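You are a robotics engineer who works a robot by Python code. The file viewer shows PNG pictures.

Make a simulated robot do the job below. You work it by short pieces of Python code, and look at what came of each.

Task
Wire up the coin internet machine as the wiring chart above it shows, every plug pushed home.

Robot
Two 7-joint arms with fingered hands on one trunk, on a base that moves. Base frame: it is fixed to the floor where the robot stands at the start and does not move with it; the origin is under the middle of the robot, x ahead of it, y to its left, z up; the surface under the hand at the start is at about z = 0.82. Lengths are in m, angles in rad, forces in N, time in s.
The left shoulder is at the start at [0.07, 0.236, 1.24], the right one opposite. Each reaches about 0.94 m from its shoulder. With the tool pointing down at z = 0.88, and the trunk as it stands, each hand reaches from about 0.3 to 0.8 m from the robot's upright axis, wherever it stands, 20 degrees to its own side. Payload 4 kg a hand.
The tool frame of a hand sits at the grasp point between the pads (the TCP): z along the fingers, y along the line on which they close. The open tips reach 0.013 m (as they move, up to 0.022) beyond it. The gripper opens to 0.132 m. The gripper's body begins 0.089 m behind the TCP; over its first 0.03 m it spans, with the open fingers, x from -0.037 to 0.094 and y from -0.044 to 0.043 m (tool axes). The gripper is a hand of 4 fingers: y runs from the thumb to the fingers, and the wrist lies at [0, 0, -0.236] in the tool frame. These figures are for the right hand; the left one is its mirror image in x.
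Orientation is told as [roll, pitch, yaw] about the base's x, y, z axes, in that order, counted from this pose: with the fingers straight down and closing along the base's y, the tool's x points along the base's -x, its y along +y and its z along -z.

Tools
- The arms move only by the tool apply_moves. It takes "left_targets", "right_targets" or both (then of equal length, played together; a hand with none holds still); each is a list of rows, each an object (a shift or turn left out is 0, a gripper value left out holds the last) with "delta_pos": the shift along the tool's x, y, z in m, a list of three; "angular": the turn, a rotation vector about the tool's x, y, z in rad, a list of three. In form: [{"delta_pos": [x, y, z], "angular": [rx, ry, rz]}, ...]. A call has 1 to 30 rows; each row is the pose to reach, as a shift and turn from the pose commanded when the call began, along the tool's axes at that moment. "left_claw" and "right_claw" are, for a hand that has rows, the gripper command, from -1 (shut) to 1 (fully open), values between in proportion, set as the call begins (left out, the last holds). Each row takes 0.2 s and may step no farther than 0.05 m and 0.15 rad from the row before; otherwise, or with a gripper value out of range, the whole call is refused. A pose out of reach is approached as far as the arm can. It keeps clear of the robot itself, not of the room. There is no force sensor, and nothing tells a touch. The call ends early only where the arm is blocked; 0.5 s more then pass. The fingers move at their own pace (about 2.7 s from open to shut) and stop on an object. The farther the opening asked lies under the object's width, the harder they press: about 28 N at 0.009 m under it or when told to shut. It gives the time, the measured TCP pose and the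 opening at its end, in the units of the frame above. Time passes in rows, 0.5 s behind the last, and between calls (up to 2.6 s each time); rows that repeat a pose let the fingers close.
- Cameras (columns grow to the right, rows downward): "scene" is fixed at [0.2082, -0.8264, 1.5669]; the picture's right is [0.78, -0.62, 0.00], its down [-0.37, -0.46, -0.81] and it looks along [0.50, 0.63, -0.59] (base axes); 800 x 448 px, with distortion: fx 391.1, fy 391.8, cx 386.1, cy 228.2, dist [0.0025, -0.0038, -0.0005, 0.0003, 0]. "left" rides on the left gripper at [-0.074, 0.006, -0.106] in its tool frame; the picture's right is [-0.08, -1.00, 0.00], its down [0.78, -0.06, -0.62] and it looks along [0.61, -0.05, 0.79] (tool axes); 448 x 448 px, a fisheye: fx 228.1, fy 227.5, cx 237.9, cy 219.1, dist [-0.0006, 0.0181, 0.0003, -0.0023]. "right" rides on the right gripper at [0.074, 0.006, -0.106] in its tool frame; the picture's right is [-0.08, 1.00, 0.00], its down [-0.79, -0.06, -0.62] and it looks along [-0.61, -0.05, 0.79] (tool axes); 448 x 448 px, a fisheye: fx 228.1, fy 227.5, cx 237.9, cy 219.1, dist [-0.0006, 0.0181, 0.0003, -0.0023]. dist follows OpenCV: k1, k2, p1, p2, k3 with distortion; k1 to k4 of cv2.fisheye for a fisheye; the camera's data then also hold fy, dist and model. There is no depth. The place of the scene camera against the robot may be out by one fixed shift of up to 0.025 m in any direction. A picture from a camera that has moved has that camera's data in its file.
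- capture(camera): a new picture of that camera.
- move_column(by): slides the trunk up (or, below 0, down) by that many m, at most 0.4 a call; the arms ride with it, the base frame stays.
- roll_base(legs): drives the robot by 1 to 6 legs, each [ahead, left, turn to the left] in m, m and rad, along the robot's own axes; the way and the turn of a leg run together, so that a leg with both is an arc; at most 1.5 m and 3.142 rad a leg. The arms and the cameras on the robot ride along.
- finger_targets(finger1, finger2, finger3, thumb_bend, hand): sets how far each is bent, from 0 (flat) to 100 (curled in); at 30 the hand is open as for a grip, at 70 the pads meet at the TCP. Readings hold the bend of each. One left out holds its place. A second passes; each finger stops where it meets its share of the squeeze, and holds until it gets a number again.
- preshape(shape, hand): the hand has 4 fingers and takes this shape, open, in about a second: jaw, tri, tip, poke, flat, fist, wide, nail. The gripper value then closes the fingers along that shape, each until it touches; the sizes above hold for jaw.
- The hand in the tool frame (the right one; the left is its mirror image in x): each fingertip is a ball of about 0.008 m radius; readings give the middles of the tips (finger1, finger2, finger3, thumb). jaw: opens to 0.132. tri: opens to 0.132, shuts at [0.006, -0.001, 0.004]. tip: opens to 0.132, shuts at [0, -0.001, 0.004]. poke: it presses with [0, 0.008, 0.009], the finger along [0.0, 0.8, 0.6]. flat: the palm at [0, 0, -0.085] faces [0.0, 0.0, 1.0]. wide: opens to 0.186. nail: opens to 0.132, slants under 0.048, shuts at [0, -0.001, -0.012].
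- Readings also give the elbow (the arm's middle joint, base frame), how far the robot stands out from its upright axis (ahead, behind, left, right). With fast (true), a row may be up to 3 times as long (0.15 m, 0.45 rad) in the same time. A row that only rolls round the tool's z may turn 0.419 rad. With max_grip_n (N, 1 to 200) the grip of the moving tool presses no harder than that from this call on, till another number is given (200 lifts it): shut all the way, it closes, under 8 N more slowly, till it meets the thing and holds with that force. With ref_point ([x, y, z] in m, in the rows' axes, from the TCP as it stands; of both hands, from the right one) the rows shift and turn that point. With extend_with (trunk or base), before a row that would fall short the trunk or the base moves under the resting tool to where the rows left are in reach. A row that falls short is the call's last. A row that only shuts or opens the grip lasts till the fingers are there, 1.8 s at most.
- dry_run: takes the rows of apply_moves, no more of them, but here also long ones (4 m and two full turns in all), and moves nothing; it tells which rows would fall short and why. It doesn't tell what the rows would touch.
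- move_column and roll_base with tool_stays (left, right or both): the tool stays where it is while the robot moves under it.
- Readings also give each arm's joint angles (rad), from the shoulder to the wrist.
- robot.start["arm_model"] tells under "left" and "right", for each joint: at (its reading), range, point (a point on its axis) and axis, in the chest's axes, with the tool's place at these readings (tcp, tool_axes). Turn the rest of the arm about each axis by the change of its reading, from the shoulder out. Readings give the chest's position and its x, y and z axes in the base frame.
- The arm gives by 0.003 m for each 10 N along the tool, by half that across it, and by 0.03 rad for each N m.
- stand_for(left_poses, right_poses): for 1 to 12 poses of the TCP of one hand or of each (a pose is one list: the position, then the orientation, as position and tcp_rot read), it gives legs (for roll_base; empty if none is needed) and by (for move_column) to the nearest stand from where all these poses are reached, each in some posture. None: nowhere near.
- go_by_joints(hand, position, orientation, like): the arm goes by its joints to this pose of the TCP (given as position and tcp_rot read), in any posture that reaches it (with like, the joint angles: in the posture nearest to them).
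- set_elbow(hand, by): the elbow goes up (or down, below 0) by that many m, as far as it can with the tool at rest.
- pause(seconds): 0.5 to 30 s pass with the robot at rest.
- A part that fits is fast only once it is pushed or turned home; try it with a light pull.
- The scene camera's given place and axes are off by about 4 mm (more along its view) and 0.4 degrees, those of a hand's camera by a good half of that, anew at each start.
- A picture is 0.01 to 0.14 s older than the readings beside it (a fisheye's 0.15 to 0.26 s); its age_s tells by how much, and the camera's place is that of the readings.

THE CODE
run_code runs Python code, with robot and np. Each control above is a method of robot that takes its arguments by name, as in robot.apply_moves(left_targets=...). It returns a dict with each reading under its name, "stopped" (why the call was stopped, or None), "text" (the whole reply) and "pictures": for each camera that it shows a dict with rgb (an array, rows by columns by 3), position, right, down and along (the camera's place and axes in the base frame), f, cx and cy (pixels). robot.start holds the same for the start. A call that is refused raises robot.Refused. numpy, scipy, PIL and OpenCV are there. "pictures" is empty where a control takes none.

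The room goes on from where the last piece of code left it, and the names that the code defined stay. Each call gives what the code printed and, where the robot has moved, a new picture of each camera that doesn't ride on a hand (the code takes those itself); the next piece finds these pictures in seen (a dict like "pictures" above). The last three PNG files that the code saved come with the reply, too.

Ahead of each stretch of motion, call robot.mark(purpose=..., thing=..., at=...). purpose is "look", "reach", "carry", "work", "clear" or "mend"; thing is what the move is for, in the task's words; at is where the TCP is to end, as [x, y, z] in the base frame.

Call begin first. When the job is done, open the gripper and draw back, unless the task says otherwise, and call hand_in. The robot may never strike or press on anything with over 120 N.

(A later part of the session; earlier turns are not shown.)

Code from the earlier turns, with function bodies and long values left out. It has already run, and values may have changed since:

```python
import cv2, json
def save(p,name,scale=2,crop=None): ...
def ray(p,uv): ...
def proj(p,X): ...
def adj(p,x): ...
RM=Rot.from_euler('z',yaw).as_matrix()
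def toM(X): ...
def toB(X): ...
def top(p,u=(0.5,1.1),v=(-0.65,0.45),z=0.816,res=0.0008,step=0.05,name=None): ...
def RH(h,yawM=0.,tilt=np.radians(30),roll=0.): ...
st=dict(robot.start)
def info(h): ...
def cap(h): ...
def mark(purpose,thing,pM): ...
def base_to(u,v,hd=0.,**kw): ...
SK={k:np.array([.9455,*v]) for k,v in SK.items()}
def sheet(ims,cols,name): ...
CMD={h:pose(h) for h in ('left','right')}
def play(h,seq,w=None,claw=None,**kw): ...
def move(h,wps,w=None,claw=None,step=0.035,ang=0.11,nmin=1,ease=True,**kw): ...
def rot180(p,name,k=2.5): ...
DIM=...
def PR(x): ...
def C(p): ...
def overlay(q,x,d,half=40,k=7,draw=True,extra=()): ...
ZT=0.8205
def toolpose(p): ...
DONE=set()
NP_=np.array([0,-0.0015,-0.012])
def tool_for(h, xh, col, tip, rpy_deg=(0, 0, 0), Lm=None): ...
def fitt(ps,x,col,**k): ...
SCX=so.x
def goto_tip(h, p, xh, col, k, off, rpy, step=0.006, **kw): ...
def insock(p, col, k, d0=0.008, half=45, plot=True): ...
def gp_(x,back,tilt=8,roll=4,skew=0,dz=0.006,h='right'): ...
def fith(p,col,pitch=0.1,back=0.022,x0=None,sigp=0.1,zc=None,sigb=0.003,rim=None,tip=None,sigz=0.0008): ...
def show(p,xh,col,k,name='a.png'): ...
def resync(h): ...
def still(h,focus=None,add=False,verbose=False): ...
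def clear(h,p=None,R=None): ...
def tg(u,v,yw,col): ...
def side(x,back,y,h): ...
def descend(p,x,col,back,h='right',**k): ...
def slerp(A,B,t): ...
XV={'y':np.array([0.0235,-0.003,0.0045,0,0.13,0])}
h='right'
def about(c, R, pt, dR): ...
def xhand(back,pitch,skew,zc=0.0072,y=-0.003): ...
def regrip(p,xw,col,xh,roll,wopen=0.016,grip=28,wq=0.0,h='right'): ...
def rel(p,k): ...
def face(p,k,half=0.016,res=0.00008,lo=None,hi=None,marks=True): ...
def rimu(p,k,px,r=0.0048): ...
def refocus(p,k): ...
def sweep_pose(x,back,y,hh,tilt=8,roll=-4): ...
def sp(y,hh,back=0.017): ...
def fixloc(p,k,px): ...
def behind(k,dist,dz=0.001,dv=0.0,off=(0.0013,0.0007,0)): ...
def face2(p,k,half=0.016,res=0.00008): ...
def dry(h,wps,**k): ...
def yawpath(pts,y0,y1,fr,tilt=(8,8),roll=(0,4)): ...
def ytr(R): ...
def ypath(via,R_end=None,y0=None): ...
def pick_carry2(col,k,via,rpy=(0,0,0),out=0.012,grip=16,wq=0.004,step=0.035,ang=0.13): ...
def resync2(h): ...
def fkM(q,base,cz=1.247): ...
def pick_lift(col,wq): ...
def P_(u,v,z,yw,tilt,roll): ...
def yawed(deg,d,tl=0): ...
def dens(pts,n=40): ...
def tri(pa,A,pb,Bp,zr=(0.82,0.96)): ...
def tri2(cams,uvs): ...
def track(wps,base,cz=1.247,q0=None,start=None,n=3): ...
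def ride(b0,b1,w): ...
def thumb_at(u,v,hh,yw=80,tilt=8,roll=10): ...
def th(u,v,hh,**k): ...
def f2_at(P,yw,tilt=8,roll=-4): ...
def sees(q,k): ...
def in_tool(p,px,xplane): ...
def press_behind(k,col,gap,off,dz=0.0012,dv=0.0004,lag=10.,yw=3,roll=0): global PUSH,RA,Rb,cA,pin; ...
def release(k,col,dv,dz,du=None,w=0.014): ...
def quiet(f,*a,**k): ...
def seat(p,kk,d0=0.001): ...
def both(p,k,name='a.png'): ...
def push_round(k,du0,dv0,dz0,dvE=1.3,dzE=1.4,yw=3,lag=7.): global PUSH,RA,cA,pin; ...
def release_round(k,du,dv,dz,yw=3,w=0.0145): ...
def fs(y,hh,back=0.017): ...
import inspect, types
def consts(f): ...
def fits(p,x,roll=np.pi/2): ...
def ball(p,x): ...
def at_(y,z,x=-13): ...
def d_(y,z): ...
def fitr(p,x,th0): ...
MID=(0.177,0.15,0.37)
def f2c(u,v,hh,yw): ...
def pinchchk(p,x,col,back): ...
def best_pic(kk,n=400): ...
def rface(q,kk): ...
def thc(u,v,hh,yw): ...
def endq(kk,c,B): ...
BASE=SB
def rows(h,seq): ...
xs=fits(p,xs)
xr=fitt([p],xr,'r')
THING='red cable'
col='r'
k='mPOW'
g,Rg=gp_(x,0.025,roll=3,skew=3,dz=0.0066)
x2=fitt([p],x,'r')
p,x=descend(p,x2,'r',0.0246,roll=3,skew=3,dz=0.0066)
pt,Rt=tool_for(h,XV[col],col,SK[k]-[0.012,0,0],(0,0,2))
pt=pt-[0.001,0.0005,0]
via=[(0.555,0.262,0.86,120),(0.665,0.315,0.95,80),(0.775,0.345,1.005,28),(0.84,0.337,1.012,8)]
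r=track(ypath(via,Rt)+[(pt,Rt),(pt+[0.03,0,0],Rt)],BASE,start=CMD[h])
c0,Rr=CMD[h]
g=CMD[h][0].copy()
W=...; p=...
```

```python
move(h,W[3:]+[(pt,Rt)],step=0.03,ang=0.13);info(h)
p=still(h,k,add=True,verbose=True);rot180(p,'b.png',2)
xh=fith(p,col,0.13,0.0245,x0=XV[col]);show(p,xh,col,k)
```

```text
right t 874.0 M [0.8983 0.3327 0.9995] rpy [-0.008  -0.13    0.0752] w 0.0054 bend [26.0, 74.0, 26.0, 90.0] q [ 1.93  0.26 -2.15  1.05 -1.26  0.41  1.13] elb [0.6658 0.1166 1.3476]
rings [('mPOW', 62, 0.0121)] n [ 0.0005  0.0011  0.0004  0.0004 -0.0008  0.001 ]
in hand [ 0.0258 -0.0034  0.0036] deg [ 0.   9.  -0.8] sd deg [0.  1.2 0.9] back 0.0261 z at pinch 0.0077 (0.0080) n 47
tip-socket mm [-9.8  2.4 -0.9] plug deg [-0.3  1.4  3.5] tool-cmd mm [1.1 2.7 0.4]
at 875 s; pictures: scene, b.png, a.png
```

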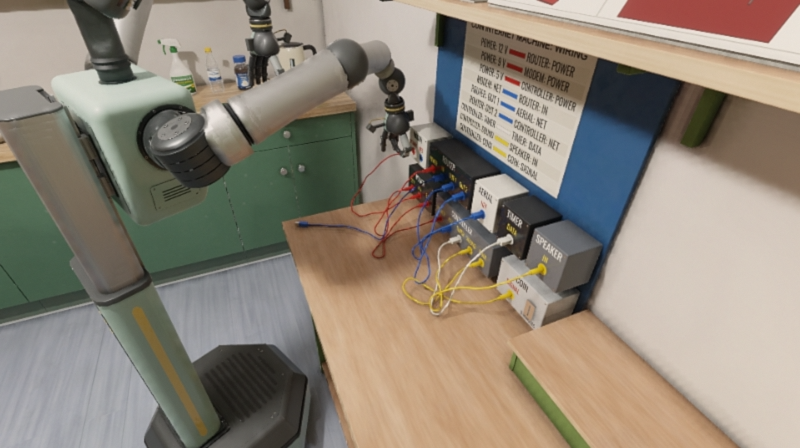

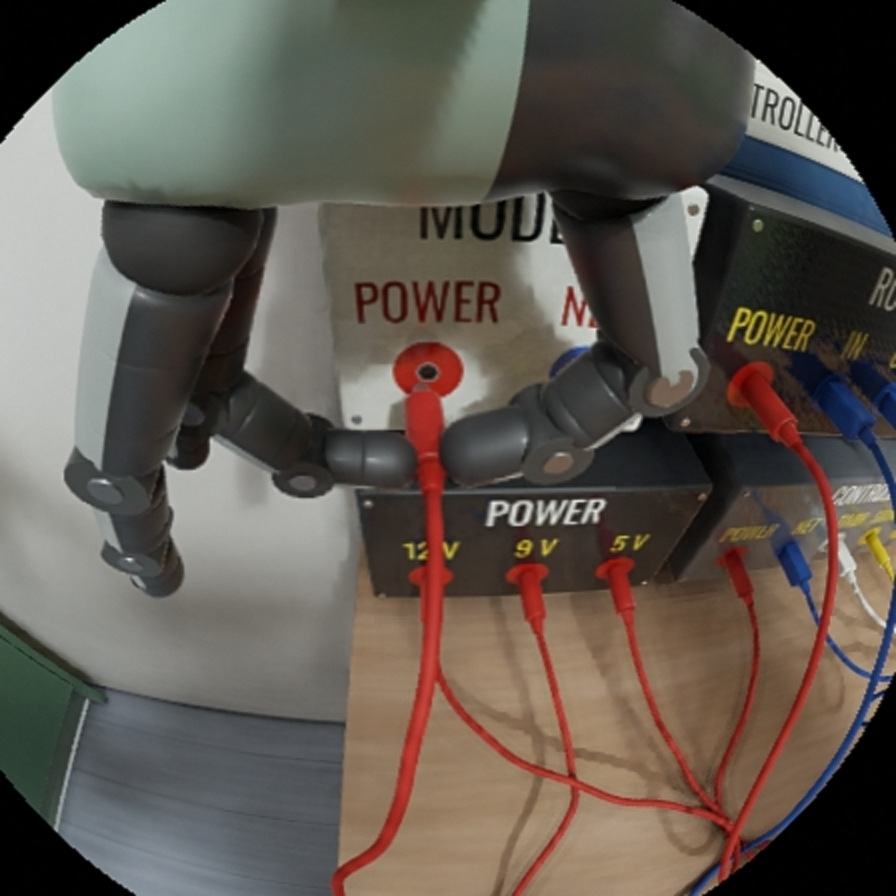

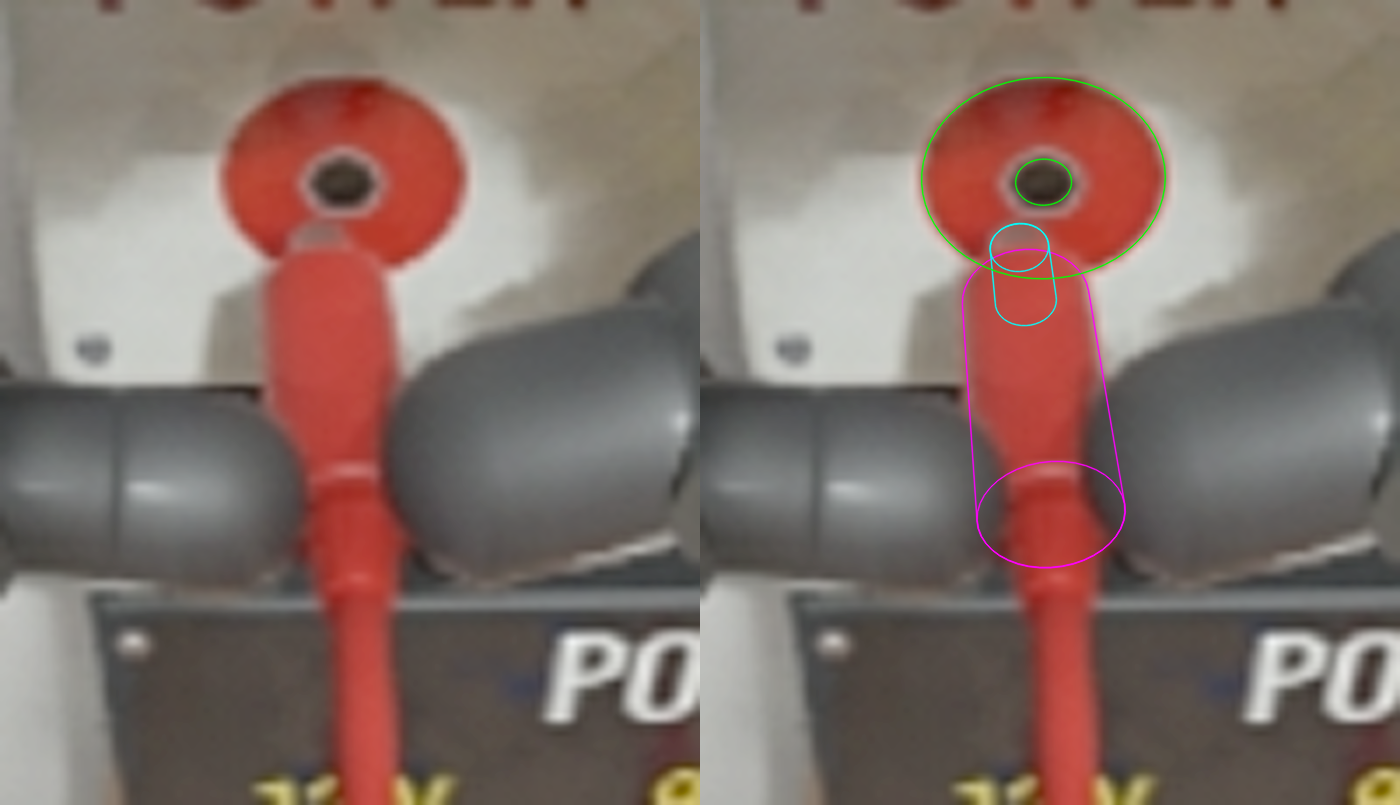

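```python
def hub(q,px,xp=0.0085):
    uv=np.array([447.5-px[0]/2+0.25,447.5-px[1]/2+0.25]);tp,tR=toolpose(q);c=C(q)
    d=tR.T@(RM.T@ray(c,uv));o=tR.T@(toM(c['position'])-tp);t=(xp-o[0])/d[0];return (o+t*d)
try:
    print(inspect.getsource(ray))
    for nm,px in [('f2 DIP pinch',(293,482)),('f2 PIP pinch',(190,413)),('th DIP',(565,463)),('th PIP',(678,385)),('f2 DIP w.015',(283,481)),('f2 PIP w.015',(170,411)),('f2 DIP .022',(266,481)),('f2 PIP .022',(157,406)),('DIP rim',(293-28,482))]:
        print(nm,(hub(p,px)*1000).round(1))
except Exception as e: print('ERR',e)
print(np.array(st['right_fingertips']))
```

```text
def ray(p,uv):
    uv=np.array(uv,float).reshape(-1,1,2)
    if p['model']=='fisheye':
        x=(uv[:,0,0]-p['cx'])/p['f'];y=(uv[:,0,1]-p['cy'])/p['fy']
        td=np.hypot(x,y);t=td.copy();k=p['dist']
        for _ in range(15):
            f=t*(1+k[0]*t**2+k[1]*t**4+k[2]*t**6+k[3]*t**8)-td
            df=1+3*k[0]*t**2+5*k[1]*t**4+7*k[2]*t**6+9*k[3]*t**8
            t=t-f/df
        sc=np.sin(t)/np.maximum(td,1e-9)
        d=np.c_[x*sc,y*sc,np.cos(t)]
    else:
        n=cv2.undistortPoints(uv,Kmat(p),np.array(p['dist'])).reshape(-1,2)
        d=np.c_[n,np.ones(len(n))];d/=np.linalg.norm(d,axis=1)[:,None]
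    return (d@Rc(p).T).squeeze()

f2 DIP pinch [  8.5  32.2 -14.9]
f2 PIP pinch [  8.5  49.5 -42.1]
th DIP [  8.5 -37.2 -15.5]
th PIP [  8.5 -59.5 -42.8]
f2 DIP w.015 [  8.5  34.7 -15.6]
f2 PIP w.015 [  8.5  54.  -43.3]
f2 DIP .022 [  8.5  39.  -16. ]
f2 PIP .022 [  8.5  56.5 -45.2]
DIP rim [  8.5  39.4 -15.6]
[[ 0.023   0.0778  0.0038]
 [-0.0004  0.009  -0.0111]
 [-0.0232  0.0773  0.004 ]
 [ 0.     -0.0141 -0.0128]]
at 875 s; pictures: none, as the robot has not moved
```

```python
mark('work',THING,SK[k]-[0.026,0,0.008])
goto_tip(h,p,xh,col,k,[-0.0022,0.0003,0.0],(0,0.8,1.5))
p=still(h,k,verbose=True);e=show(p,xh,col,k);print(clear(h,*toolpose(p)),st['right_grip_width'],rel(p,k))
```

```text
rings [('mPOW', 60, 0.0119)] n [ 0.0001  0.0017 -0.0002  0.0007  0.0001  0.0009]
tip-socket mm [-1.6 -0.4 -0.7] plug deg [0.  0.8 1.5] tool-cmd mm [ 1.7  1.9 -0.3]
[52.8 28.8  7.1 28.5] 0.0054 [-36.8   0.2   4.1]
at 876 s; pictures: scene, a.png
```

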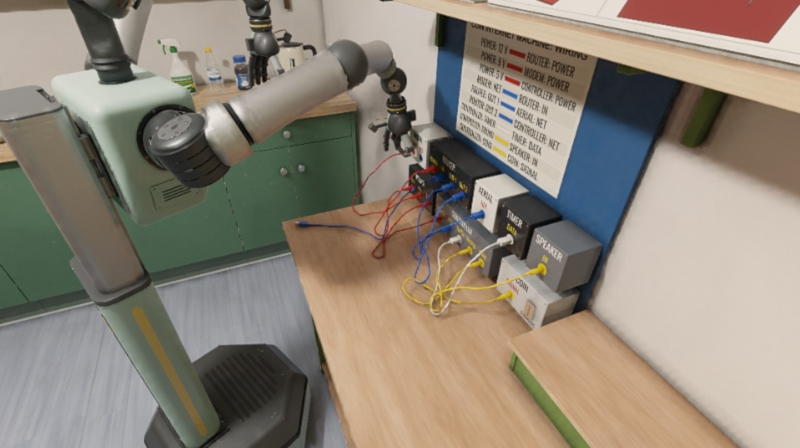

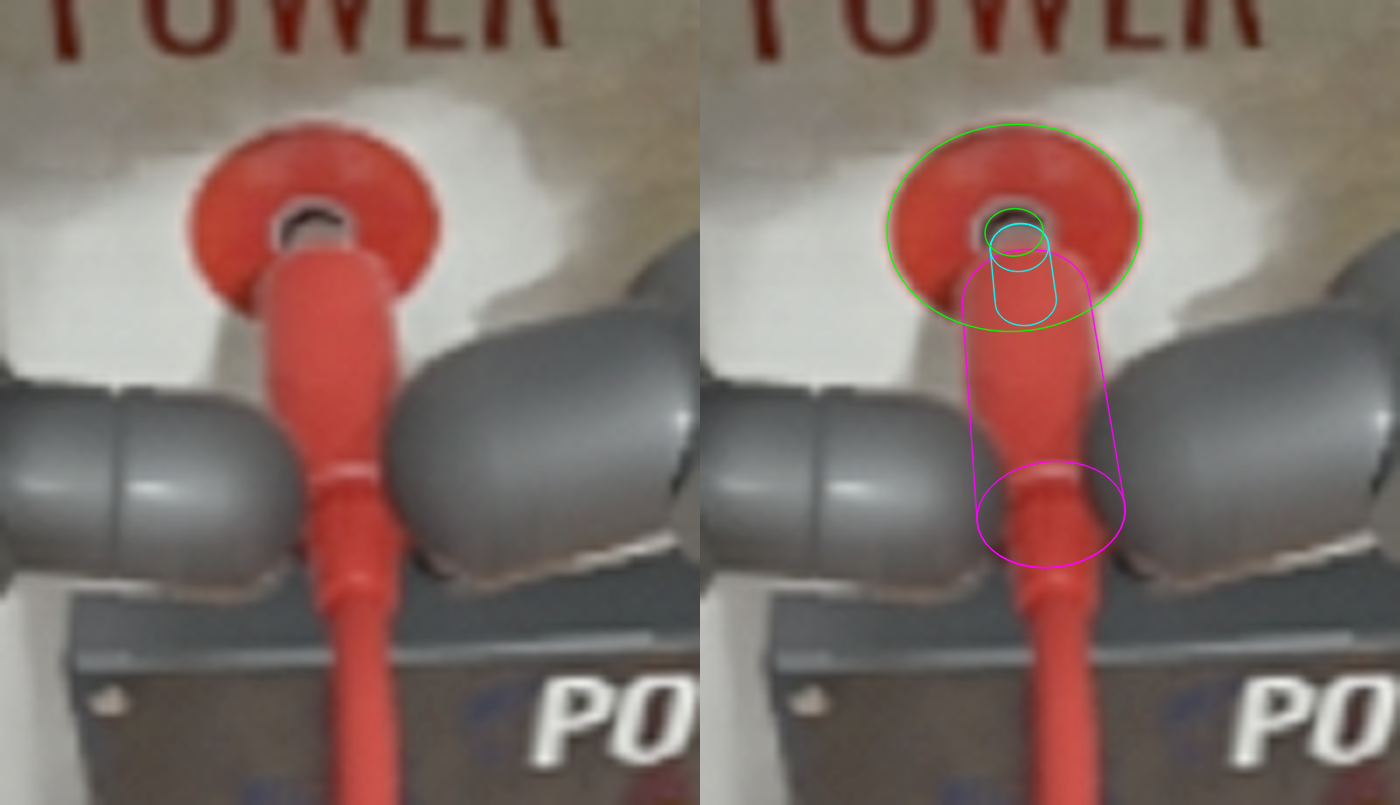

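```python
cA,RA=CMD[h];cA=cA.copy();pin=cA+RA@NP_;PUSH=17.
play(h,[yawed(0,[0.5,0.5,0.5]),yawed(0,[2.7,0.5,0.5]),yawed(0,[4.7,0.5,0.5])])
play(h,[yawed(0.7,[6.5,0.8,0.8],-0.3),yawed(1.4,[9,1.5,1.3],-0.7),yawed(2,[11.3,1.4,1.7],-1.1),yawed(2,[13.2,2.1,1.5],-1.3),yawed(2,[15.1,2.4,1.6],-1.7),yawed(2,[PUSH,1.9,1.7],-2)],w=0.0,max_grip_n=24)
p=still(h,k,verbose=True);print(rel(p,k),clear(h,*toolpose(p)),((toolpose(p)[0]-CMD[h][0])*1000).round(1),st['right_grip_width'])
xw=insock(p,'r',k,d0=0.001,plot=False);both(p,k,'b.png')
```

```text
rings [('mPOW', 55, 0.012)] n [ 0.0003  0.0013  0.0001  0.0006 -0.0003  0.0008]
[-25.3   1.7   5.6] [44.2 18.8 -1.4 16.5] [-3.8  1.5 -0.5] 0.0025
mPOW gap mm -0.6 (sd 0.9) pitch -2.7 (sd 3.2) yaw -2.8 n 46
mPOW cam rel [-109.    3.   92.]
mPOW cam rel [-109.    3.   92.]
at 879 s; pictures: scene, b.png
```

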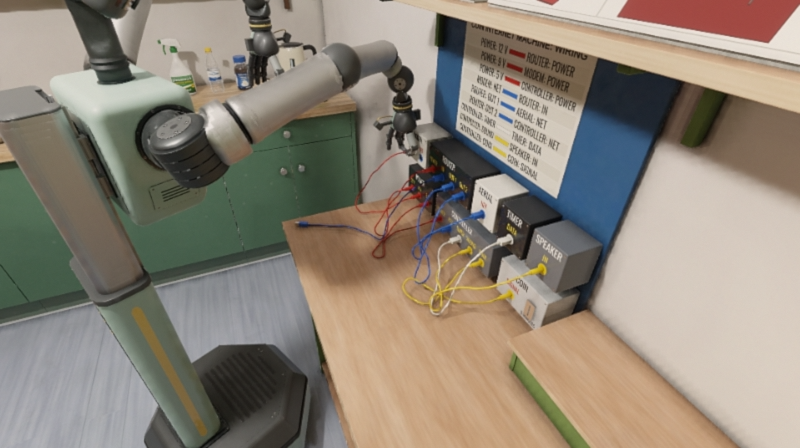

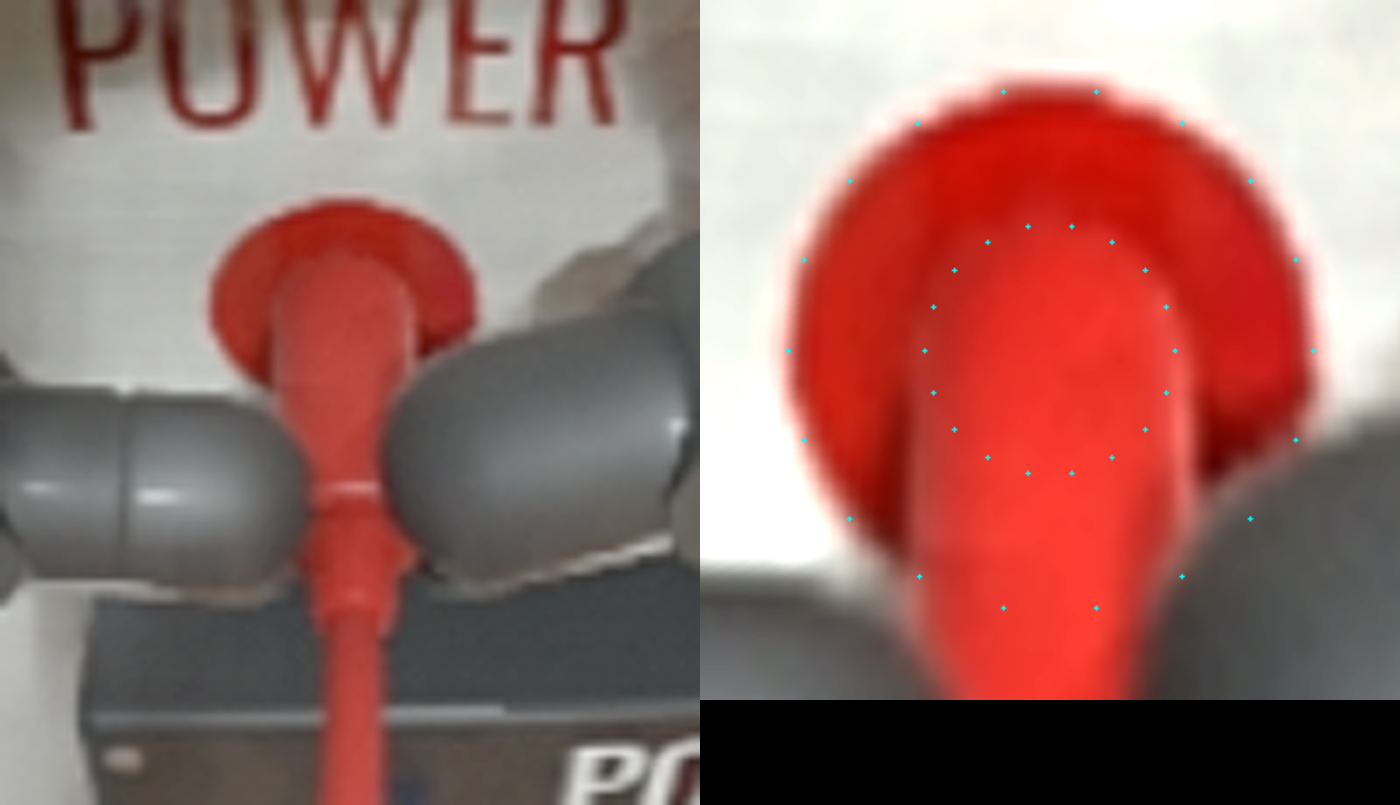

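```python
play(h,[yawed(2,[PUSH+1.5,0.7,1.4],-2.1)])
mark('clear',THING,CMD[h][0]-[0.006,0,0])
p=release_round(k,PUSH-4.5,0.5,0.9,yw=2,w=0.0145)
ps=adj(cap('scene'),SCX);save(ps['rgb'][130:310,260:480].copy(),'b.png',5)
pl=cap('left');top(pl,u=(0.48,1.0),v=(-0.1,0.42),z=ZT+0.003,res=0.0007,name='c.png')
```

```text
rings [('mPOW', 56, 0.012)] n [ 0.0004  0.0006  0.0002  0.0004 -0.0005  0.0006]
[-25.2   0.2   5.7] [0.8 1.4 0.4]
mPOW gap mm -0.2 (sd 0.7) pitch -0.3 (sd 2.1) yaw 0.1 n 78
mPOW cam rel [-112.    1.   89.]
mPOW cam rel [-112.    1.   89.]
at 883 s; pictures: scene, a.png, b.png, c.png
```

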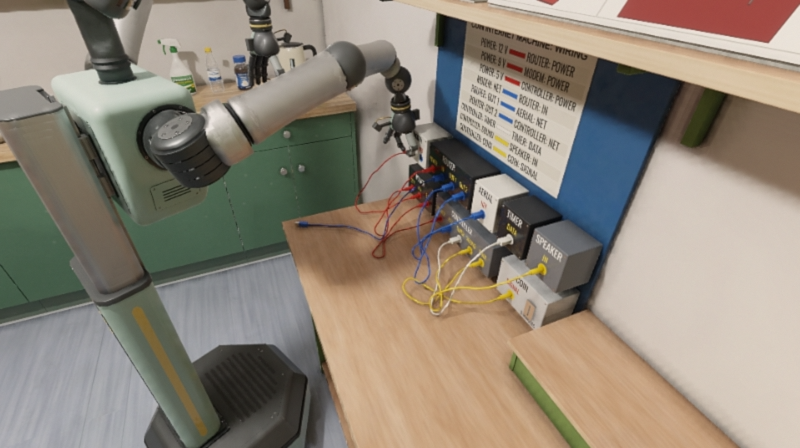

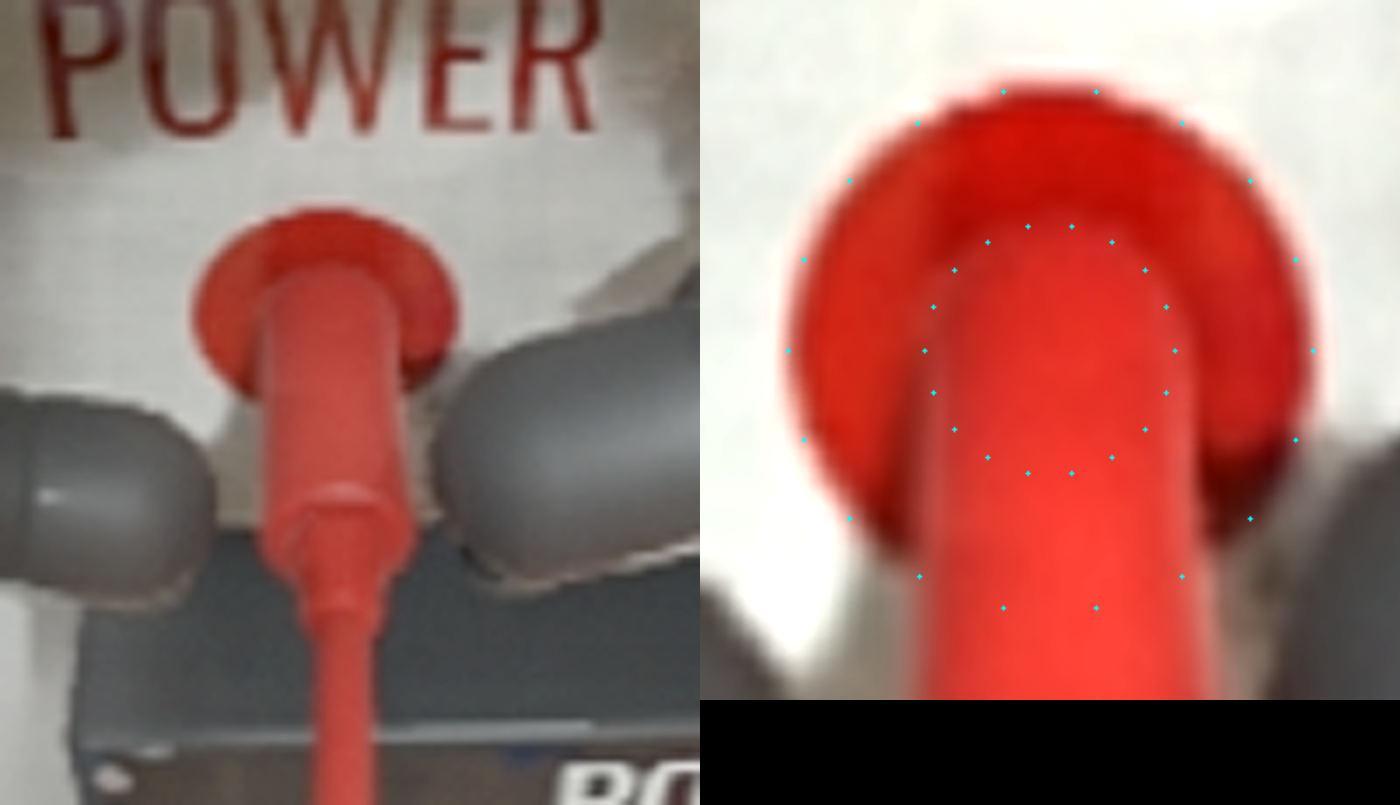

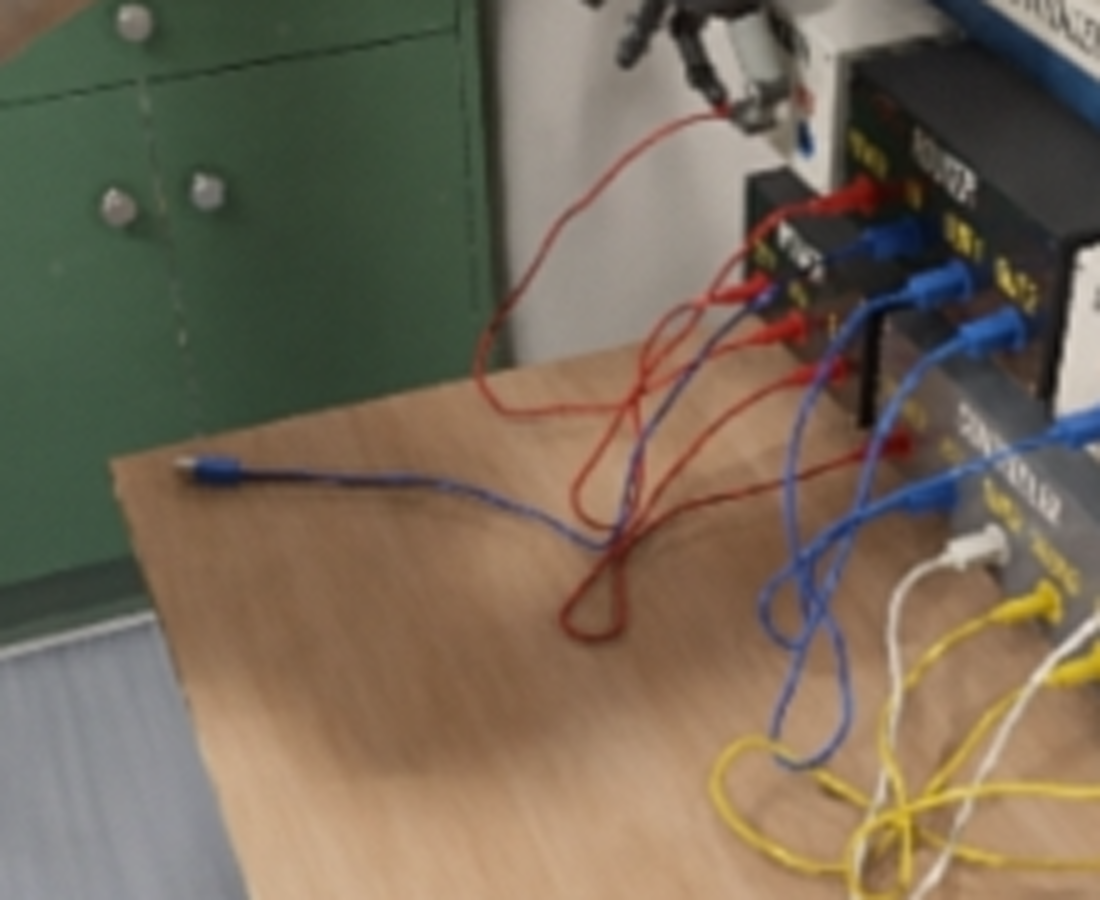

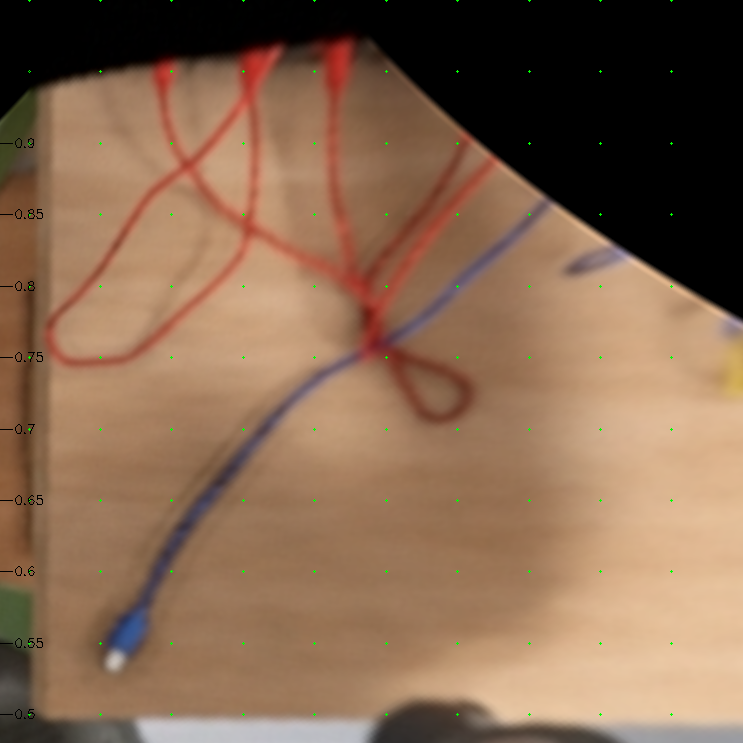

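```python
import inspect
DONE.add('mPOW')
print(DONE)
names=['move','rows','track','gp_','fitt','fits','guess','descend','pick_carry2','via','fith','show','fixloc','goto_tip','still','play','yawed','insock','press_behind','release','both','seat','rface','refocus','top','cap','adj','mark','toolpose','base_to','resync2','ride','toM','toB','side']
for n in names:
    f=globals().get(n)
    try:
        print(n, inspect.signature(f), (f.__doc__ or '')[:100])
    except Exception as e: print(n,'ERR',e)
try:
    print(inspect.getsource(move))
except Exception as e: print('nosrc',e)
print(BASE,h,CMD[h],xs)
```

```text
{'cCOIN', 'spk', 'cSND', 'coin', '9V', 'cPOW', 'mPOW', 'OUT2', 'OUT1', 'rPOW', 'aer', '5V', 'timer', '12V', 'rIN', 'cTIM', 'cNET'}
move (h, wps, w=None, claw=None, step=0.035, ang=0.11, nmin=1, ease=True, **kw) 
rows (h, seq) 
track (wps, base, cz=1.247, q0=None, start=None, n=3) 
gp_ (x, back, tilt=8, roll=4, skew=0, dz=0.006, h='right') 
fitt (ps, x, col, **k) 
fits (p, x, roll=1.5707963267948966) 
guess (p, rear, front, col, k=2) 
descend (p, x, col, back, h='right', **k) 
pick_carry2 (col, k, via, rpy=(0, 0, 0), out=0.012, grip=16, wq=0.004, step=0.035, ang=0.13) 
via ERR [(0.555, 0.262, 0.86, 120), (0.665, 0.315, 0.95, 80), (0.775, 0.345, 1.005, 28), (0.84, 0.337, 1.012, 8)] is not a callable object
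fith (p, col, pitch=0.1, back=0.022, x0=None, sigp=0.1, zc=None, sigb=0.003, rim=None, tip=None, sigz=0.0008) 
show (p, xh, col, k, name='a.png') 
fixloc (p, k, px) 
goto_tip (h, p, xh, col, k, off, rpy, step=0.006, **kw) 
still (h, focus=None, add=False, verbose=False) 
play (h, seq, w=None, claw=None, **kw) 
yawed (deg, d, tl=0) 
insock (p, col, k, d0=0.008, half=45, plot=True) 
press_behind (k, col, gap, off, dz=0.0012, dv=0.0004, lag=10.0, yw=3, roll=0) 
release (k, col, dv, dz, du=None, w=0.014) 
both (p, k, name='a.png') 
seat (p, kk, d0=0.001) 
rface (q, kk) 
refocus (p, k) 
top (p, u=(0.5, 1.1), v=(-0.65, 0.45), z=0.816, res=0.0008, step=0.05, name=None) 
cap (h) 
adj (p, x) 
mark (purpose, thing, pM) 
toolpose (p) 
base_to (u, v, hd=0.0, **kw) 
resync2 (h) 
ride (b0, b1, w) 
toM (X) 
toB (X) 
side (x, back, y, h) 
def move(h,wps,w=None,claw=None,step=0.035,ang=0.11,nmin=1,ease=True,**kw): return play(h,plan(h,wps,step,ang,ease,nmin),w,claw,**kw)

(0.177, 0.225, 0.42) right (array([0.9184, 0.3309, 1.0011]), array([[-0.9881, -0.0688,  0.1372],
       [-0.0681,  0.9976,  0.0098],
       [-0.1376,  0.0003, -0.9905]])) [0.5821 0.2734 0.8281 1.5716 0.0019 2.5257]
at 883 s; pictures: none, as the robot has not moved
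```

```python
c0,Rr=CMD[h];c0=c0.copy()
mark('clear',THING,c0+[-0.012,0,0.018])
move(h,[(c0+[-0.012,0,0.018],Rr)],step=0.012,ease=False)
THING='blue cable';col='b';k='mNET'
pl=cap('left');top(pl,u=(0.45,1.0),v=(-0.25,0.45),name='a.png')
ps_=adj(cap('scene'),SCX);top(ps_,u=(0.45,1.0),v=(-0.25,0.45),name='b.png')
p=cap(h);rot180(p,'c.png',2)
info(h)
```

```text
right t 883.6 M [0.9065 0.3308 1.0212] rpy [ 0.001  -0.138   0.0652] w 0.0159 bend [2.0, 71.0, 1.0, 55.0] q [ 1.96  0.26 -2.18  1.03 -1.26  0.46  1.12] elb [0.6602 0.1171 1.3568]
at 884 s; pictures: scene, a.png, b.png, c.png
```

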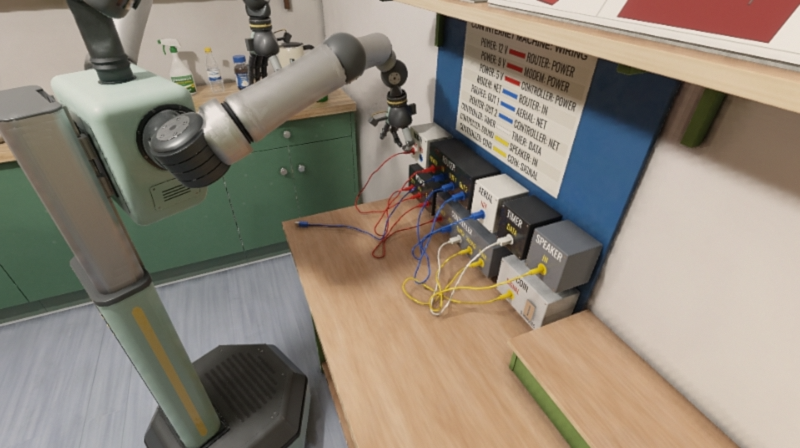

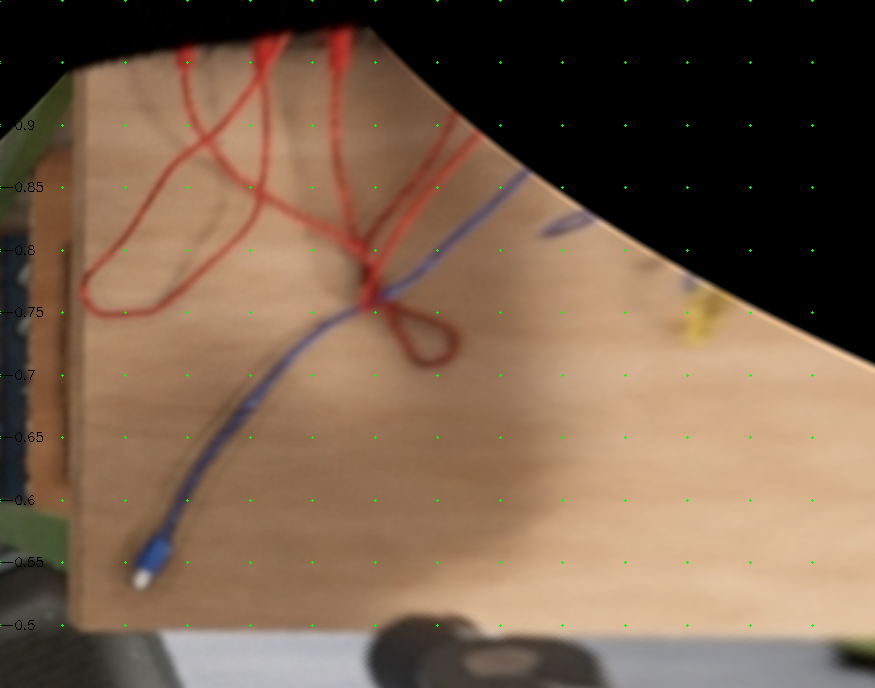

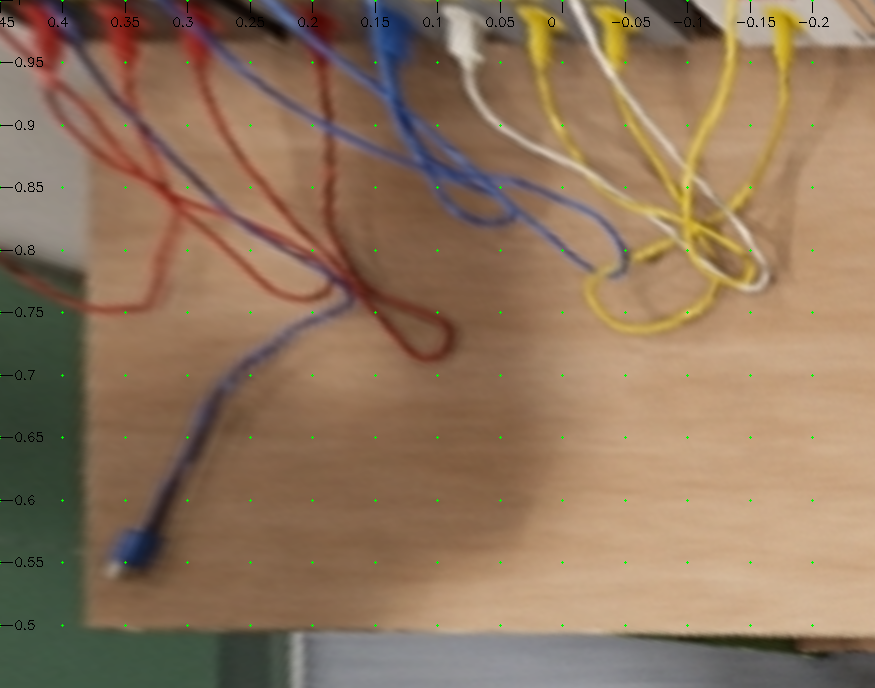

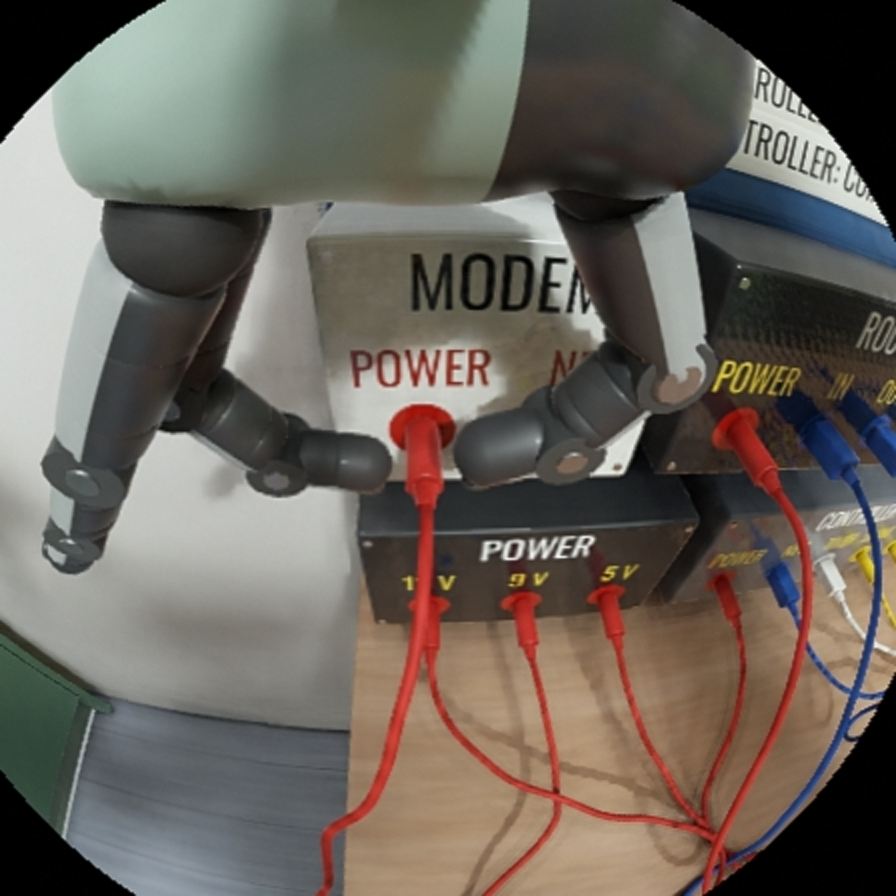

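```python
def zoomat(q,X,half=40,k=9):
    u=proj(q,toB(np.array(X)));x0,y0=int(u[0]-half),int(u[1]-half)
    im=np.pad(q['rgb'],((200,200),(200,200),(0,0)))[y0+200:y0+200+2*half,x0+200:x0+200+2*half]
    return cv2.resize(im,None,fx=k,fy=k,interpolation=cv2.INTER_CUBIC)
X=[0.765,0.16,0.83]
sheet([zoomat(ps_,X),zoomat(pl,X)],2,'a.png')
sheet([zoomat(p,X,50,7)[::-1,::-1],zoomat(pl,[0.555,0.33,0.83],25,14)],2,'b.png')
print(toM(pl['position']))
```

```text
[0.6229 0.5634 1.3129]
at 884 s; pictures: a.png, b.png
```

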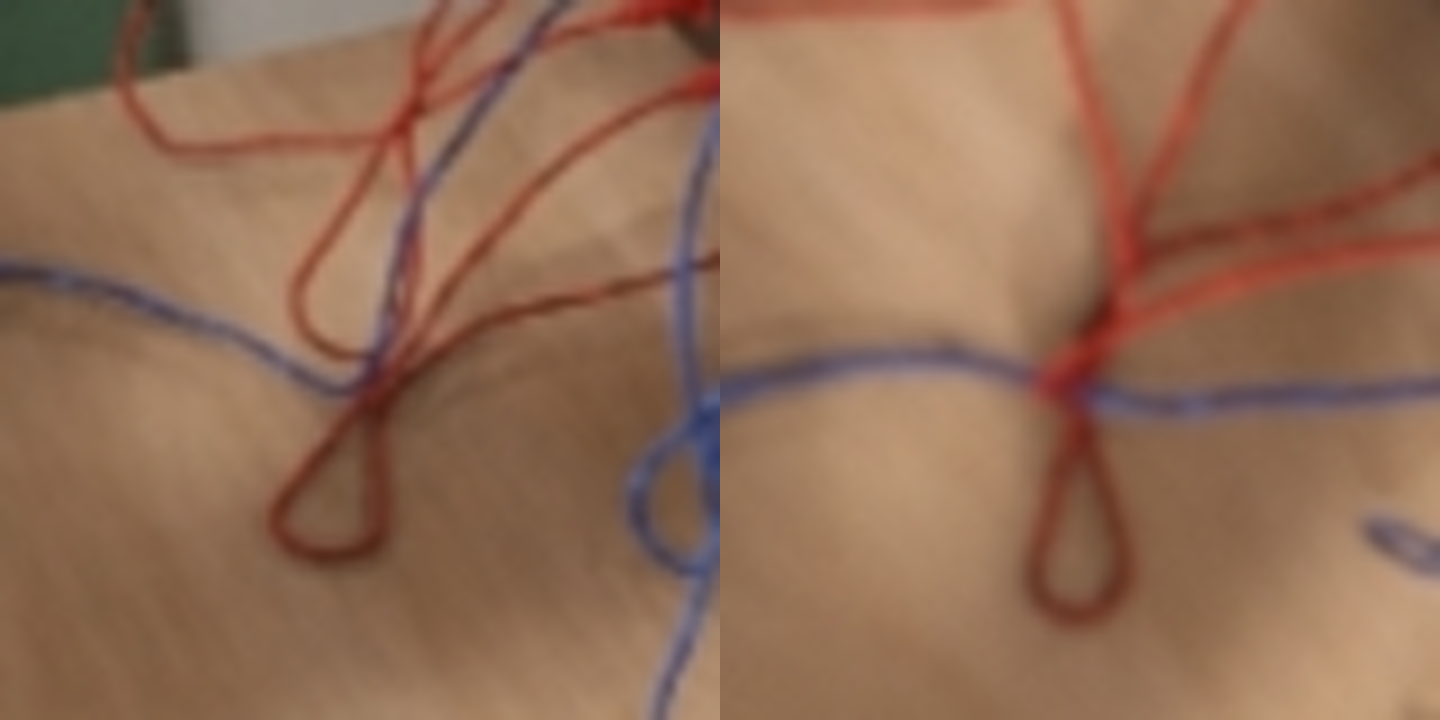

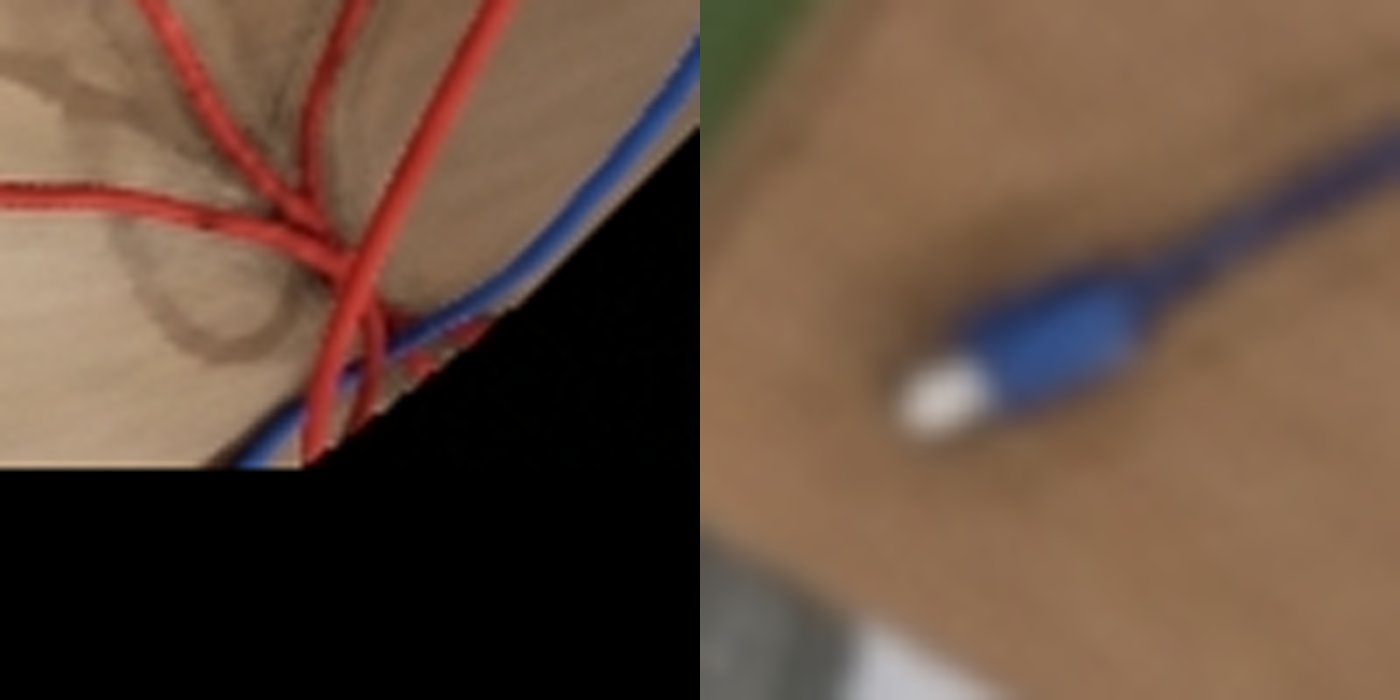

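```python
xs=np.array([0.5425,0.3335,ZT+0.0074,np.pi/2,0,np.radians(152)])
g,Rg=gp_(xs,0.019,roll=3.5,dz=0.008)
W=[(np.array([0.875,0.331,1.04]),RH(h,np.radians(10),np.radians(8),0)),(np.array([0.72,0.32,0.99]),RH(h,np.radians(75),np.radians(8),np.radians(1))),(g+[0.02,0,0.06],RH(h,np.radians(140),np.radians(8),np.radians(3))),(g+[0,0,0.022],Rg)]
print(track(W,BASE,start=CMD[h]))
q_=track(W+[(g,Rg)],BASE,start=CMD[h])[3]
def arcpose(deg,r,z,roll=3.5,hd=None):
    a=np.radians(deg);rear=np.array([0.907,0.139,0])+r*np.array([np.cos(a),np.sin(a),0])
    hd=a if hd is None else np.radians(hd)
    x=np.r_[rear+0.0265*np.array([np.cos(hd),np.sin(hd),0]),0,0,hd]
    return gp_(x,0.019,roll=roll,dz=z)
for b in (BASE,MID if 'MID' in globals() else (0.177,0.15,0.37)):
  for end in (195,200,205,210):
    W2=[arcpose(155,0.40,0.03),arcpose(175,0.42,0.04),arcpose(end-8,0.415,0.035),arcpose(end,0.395,0.009)]
    print(b,end,track(W2,b,start=(g,Rg),q0=q_),W2[-1][0])
```

```text
(0, np.float64(0.16), np.float64(0.59), array([ 1.61,  0.42, -1.96,  1.98, -1.15,  0.03, -0.7 ]))
(0.177, 0.225, 0.42) 195 (np.float64(0.0259), np.float64(0.0), np.float64(1.27), array([ 1.36,  1.27, -1.89,  2.46, -1.37, -0.32, -1.81])) [0.5172 0.0322 0.8177]
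(0.177, 0.225, 0.42) 200 (np.float64(0.0304), np.float64(0.0), np.float64(1.4), array([ 1.21,  1.4 , -1.73,  2.43, -1.4 , -0.33, -2.04])) [ 0.528  -0.0013  0.8177]
(0.177, 0.225, 0.42) 205 (np.float64(0.0247), np.float64(0.0), np.float64(1.5), array([ 0.95,  1.5 , -1.46,  2.39, -1.39, -0.33, -2.28])) [ 0.5416 -0.0338  0.8177]
(0.177, 0.225, 0.42) 210 (np.float64(0.0204), np.float64(0.0), np.float64(1.59), array([ 0.37,  1.59, -0.9 ,  2.34, -1.33, -0.31, -2.51])) [ 0.5581 -0.065   0.8177]
(0.177, 0.15, 0.37) 195 (0, np.float64(0.08), np.float64(0.87), array([ 1.54,  0.87, -2.05,  2.38, -1.28, -0.23, -1.56])) [0.5172 0.0322 0.8177]
(0.177, 0.15, 0.37) 200 (0, np.float64(0.04), np.float64(1.0), array([ 1.52,  1.  , -2.04,  2.38, -1.32, -0.25, -1.76])) [ 0.528  -0.0013  0.8177]
(0.177, 0.15, 0.37) 205 (0, np.float64(0.02), np.float64(1.12), array([ 1.5 ,  1.12, -2.01,  2.37, -1.35, -0.27, -1.98])) [ 0.5416 -0.0338  0.8177]
(0.177, 0.15, 0.37) 210 (0, np.float64(0.02), np.float64(1.24), array([ 1.46,  1.24, -1.94,  2.34, -1.38, -0.28, -2.2 ])) [ 0.5581 -0.065   0.8177]
at 884 s; pictures: none, as the robot has not moved
```

```python
pt,Rt=tool_for(h,XV['b'],'b',SK['mNET']+[0.012,0,0],(0,0,3))
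for b in [(0.177,0.15,0.37),(0.177,0.17,0.38),(0.177,0.16,0.33),(0.177,0.18,0.42),(0.16,0.18,0.38)]:
    s0=ride(BASE,b,W[1])
    r1=track(W[2:]+[(g,Rg)],b,start=s0,q0=track(W[:2],BASE,start=CMD[h])[3])
    W2=[arcpose(155,0.40,0.03),arcpose(175,0.415,0.04),arcpose(195,0.41,0.035),arcpose(203,0.39,0.009)]
    r2=track(W2,b,start=(g,Rg),q0=r1[3])
    via_=[(0.57,0.03,0.87,170),(0.62,0.15,0.93,110),(0.74,0.25,1.0,45),(0.85,0.275,1.015,8)]
    W3=[(np.array(v[:3]),RH(h,np.radians(v[3]),np.radians(8),0)) for v in via_]+[(pt,Rt)]
    r3=track(W3,b,start=W2[-1],q0=r2[3])
    print(b,r1[:3],r2[:3],r3)
```

```text
(0.177, 0.15, 0.37) (0, np.float64(0.28), np.float64(0.59)) (0, np.float64(0.04), np.float64(1.07)) (0, np.float64(0.13), np.float64(1.08), array([ 1.81,  0.07, -2.11,  0.67, -1.28,  0.46,  0.97]))
(0.177, 0.17, 0.38) (0, np.float64(0.28), np.float64(0.59)) (0, np.float64(0.01), np.float64(1.17)) (0, np.float64(0.11), np.float64(1.17), array([ 1.82,  0.18, -2.06,  0.8 , -1.28,  0.39,  0.99]))
(0.177, 0.16, 0.33) (0, np.float64(0.28), np.float64(0.59)) (0, np.float64(0.05), np.float64(1.04)) (0, np.float64(0.14), np.float64(1.05), array([ 1.8 ,  0.01, -2.15,  0.62, -1.26,  0.51,  0.95]))
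(0.177, 0.18, 0.42) (0, np.float64(0.28), np.float64(0.59)) (np.float64(0.0119), np.float64(0.0), np.float64(1.28)) (0, np.float64(0.08), np.float64(1.28), array([ 1.85,  0.3 , -2.04,  0.94, -1.28,  0.34,  1.04]))
(0.16, 0.18, 0.38) (0, np.float64(0.28), np.float64(0.59)) (0, np.float64(0.05), np.float64(1.21)) (0, np.float64(0.1), np.float64(1.21), array([ 1.8 ,  0.15, -2.1 ,  0.68, -1.29,  0.44,  0.91]))
at 884 s; pictures: none, as the robot has not moved
```

```python
MID=(0.177,0.15,0.37)
mark('reach',THING,g)
W1=[W[0],(np.array([0.70,0.37,0.975]),RH(h,np.radians(90),np.radians(8),np.radians(1)))]
assert track(W1,BASE,start=CMD[h])[0]<0.002
move(h,W1,w=0.024,ang=0.13)
base_to(*MID);BASE=MID;resync2(h)
W2=[(g+[0.012,-0.004,0.06],RH(h,np.radians(142),np.radians(8),np.radians(3))),(g+[0,0,0.022],Rg)]
assert track(W2,BASE,start=CMD[h])[0]<0.002
move(h,W2,ang=0.13)
p=still(h);xs=fits(p,xs);print(xs[:3],np.degrees(xs[3:]))
rot180(p,'a.png',2);sheet([overlay(C(p),xs,DIM['b'],half=45,k=7,draw=dr) for dr in (False,True)],2,'b.png');info(h)
```

```text
base M [0.1774 0.1479 0.    ] 0.3671849872731944
fit [0.5401 0.3374 0.828  1.5663 0.0007 2.702 ] sd [0.0003 0.0002 0.0003 0.008  0.005  0.0089] n [92] {}
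[0.5401 0.3374 0.828 ] [ 89.7451   0.0373 154.8113]
right t 893.2 M [0.5553 0.3233 0.8385] rpy [ 0.062  -0.137   2.6432] w 0.022 bend [2.0, 68.0, 1.0, 51.0] q [ 2.02 -0.13 -2.45  1.82 -0.47  0.35 -0.39] elb [0.6013 0.1289 1.3683]
at 893 s; pictures: scene, a.png, b.png
```

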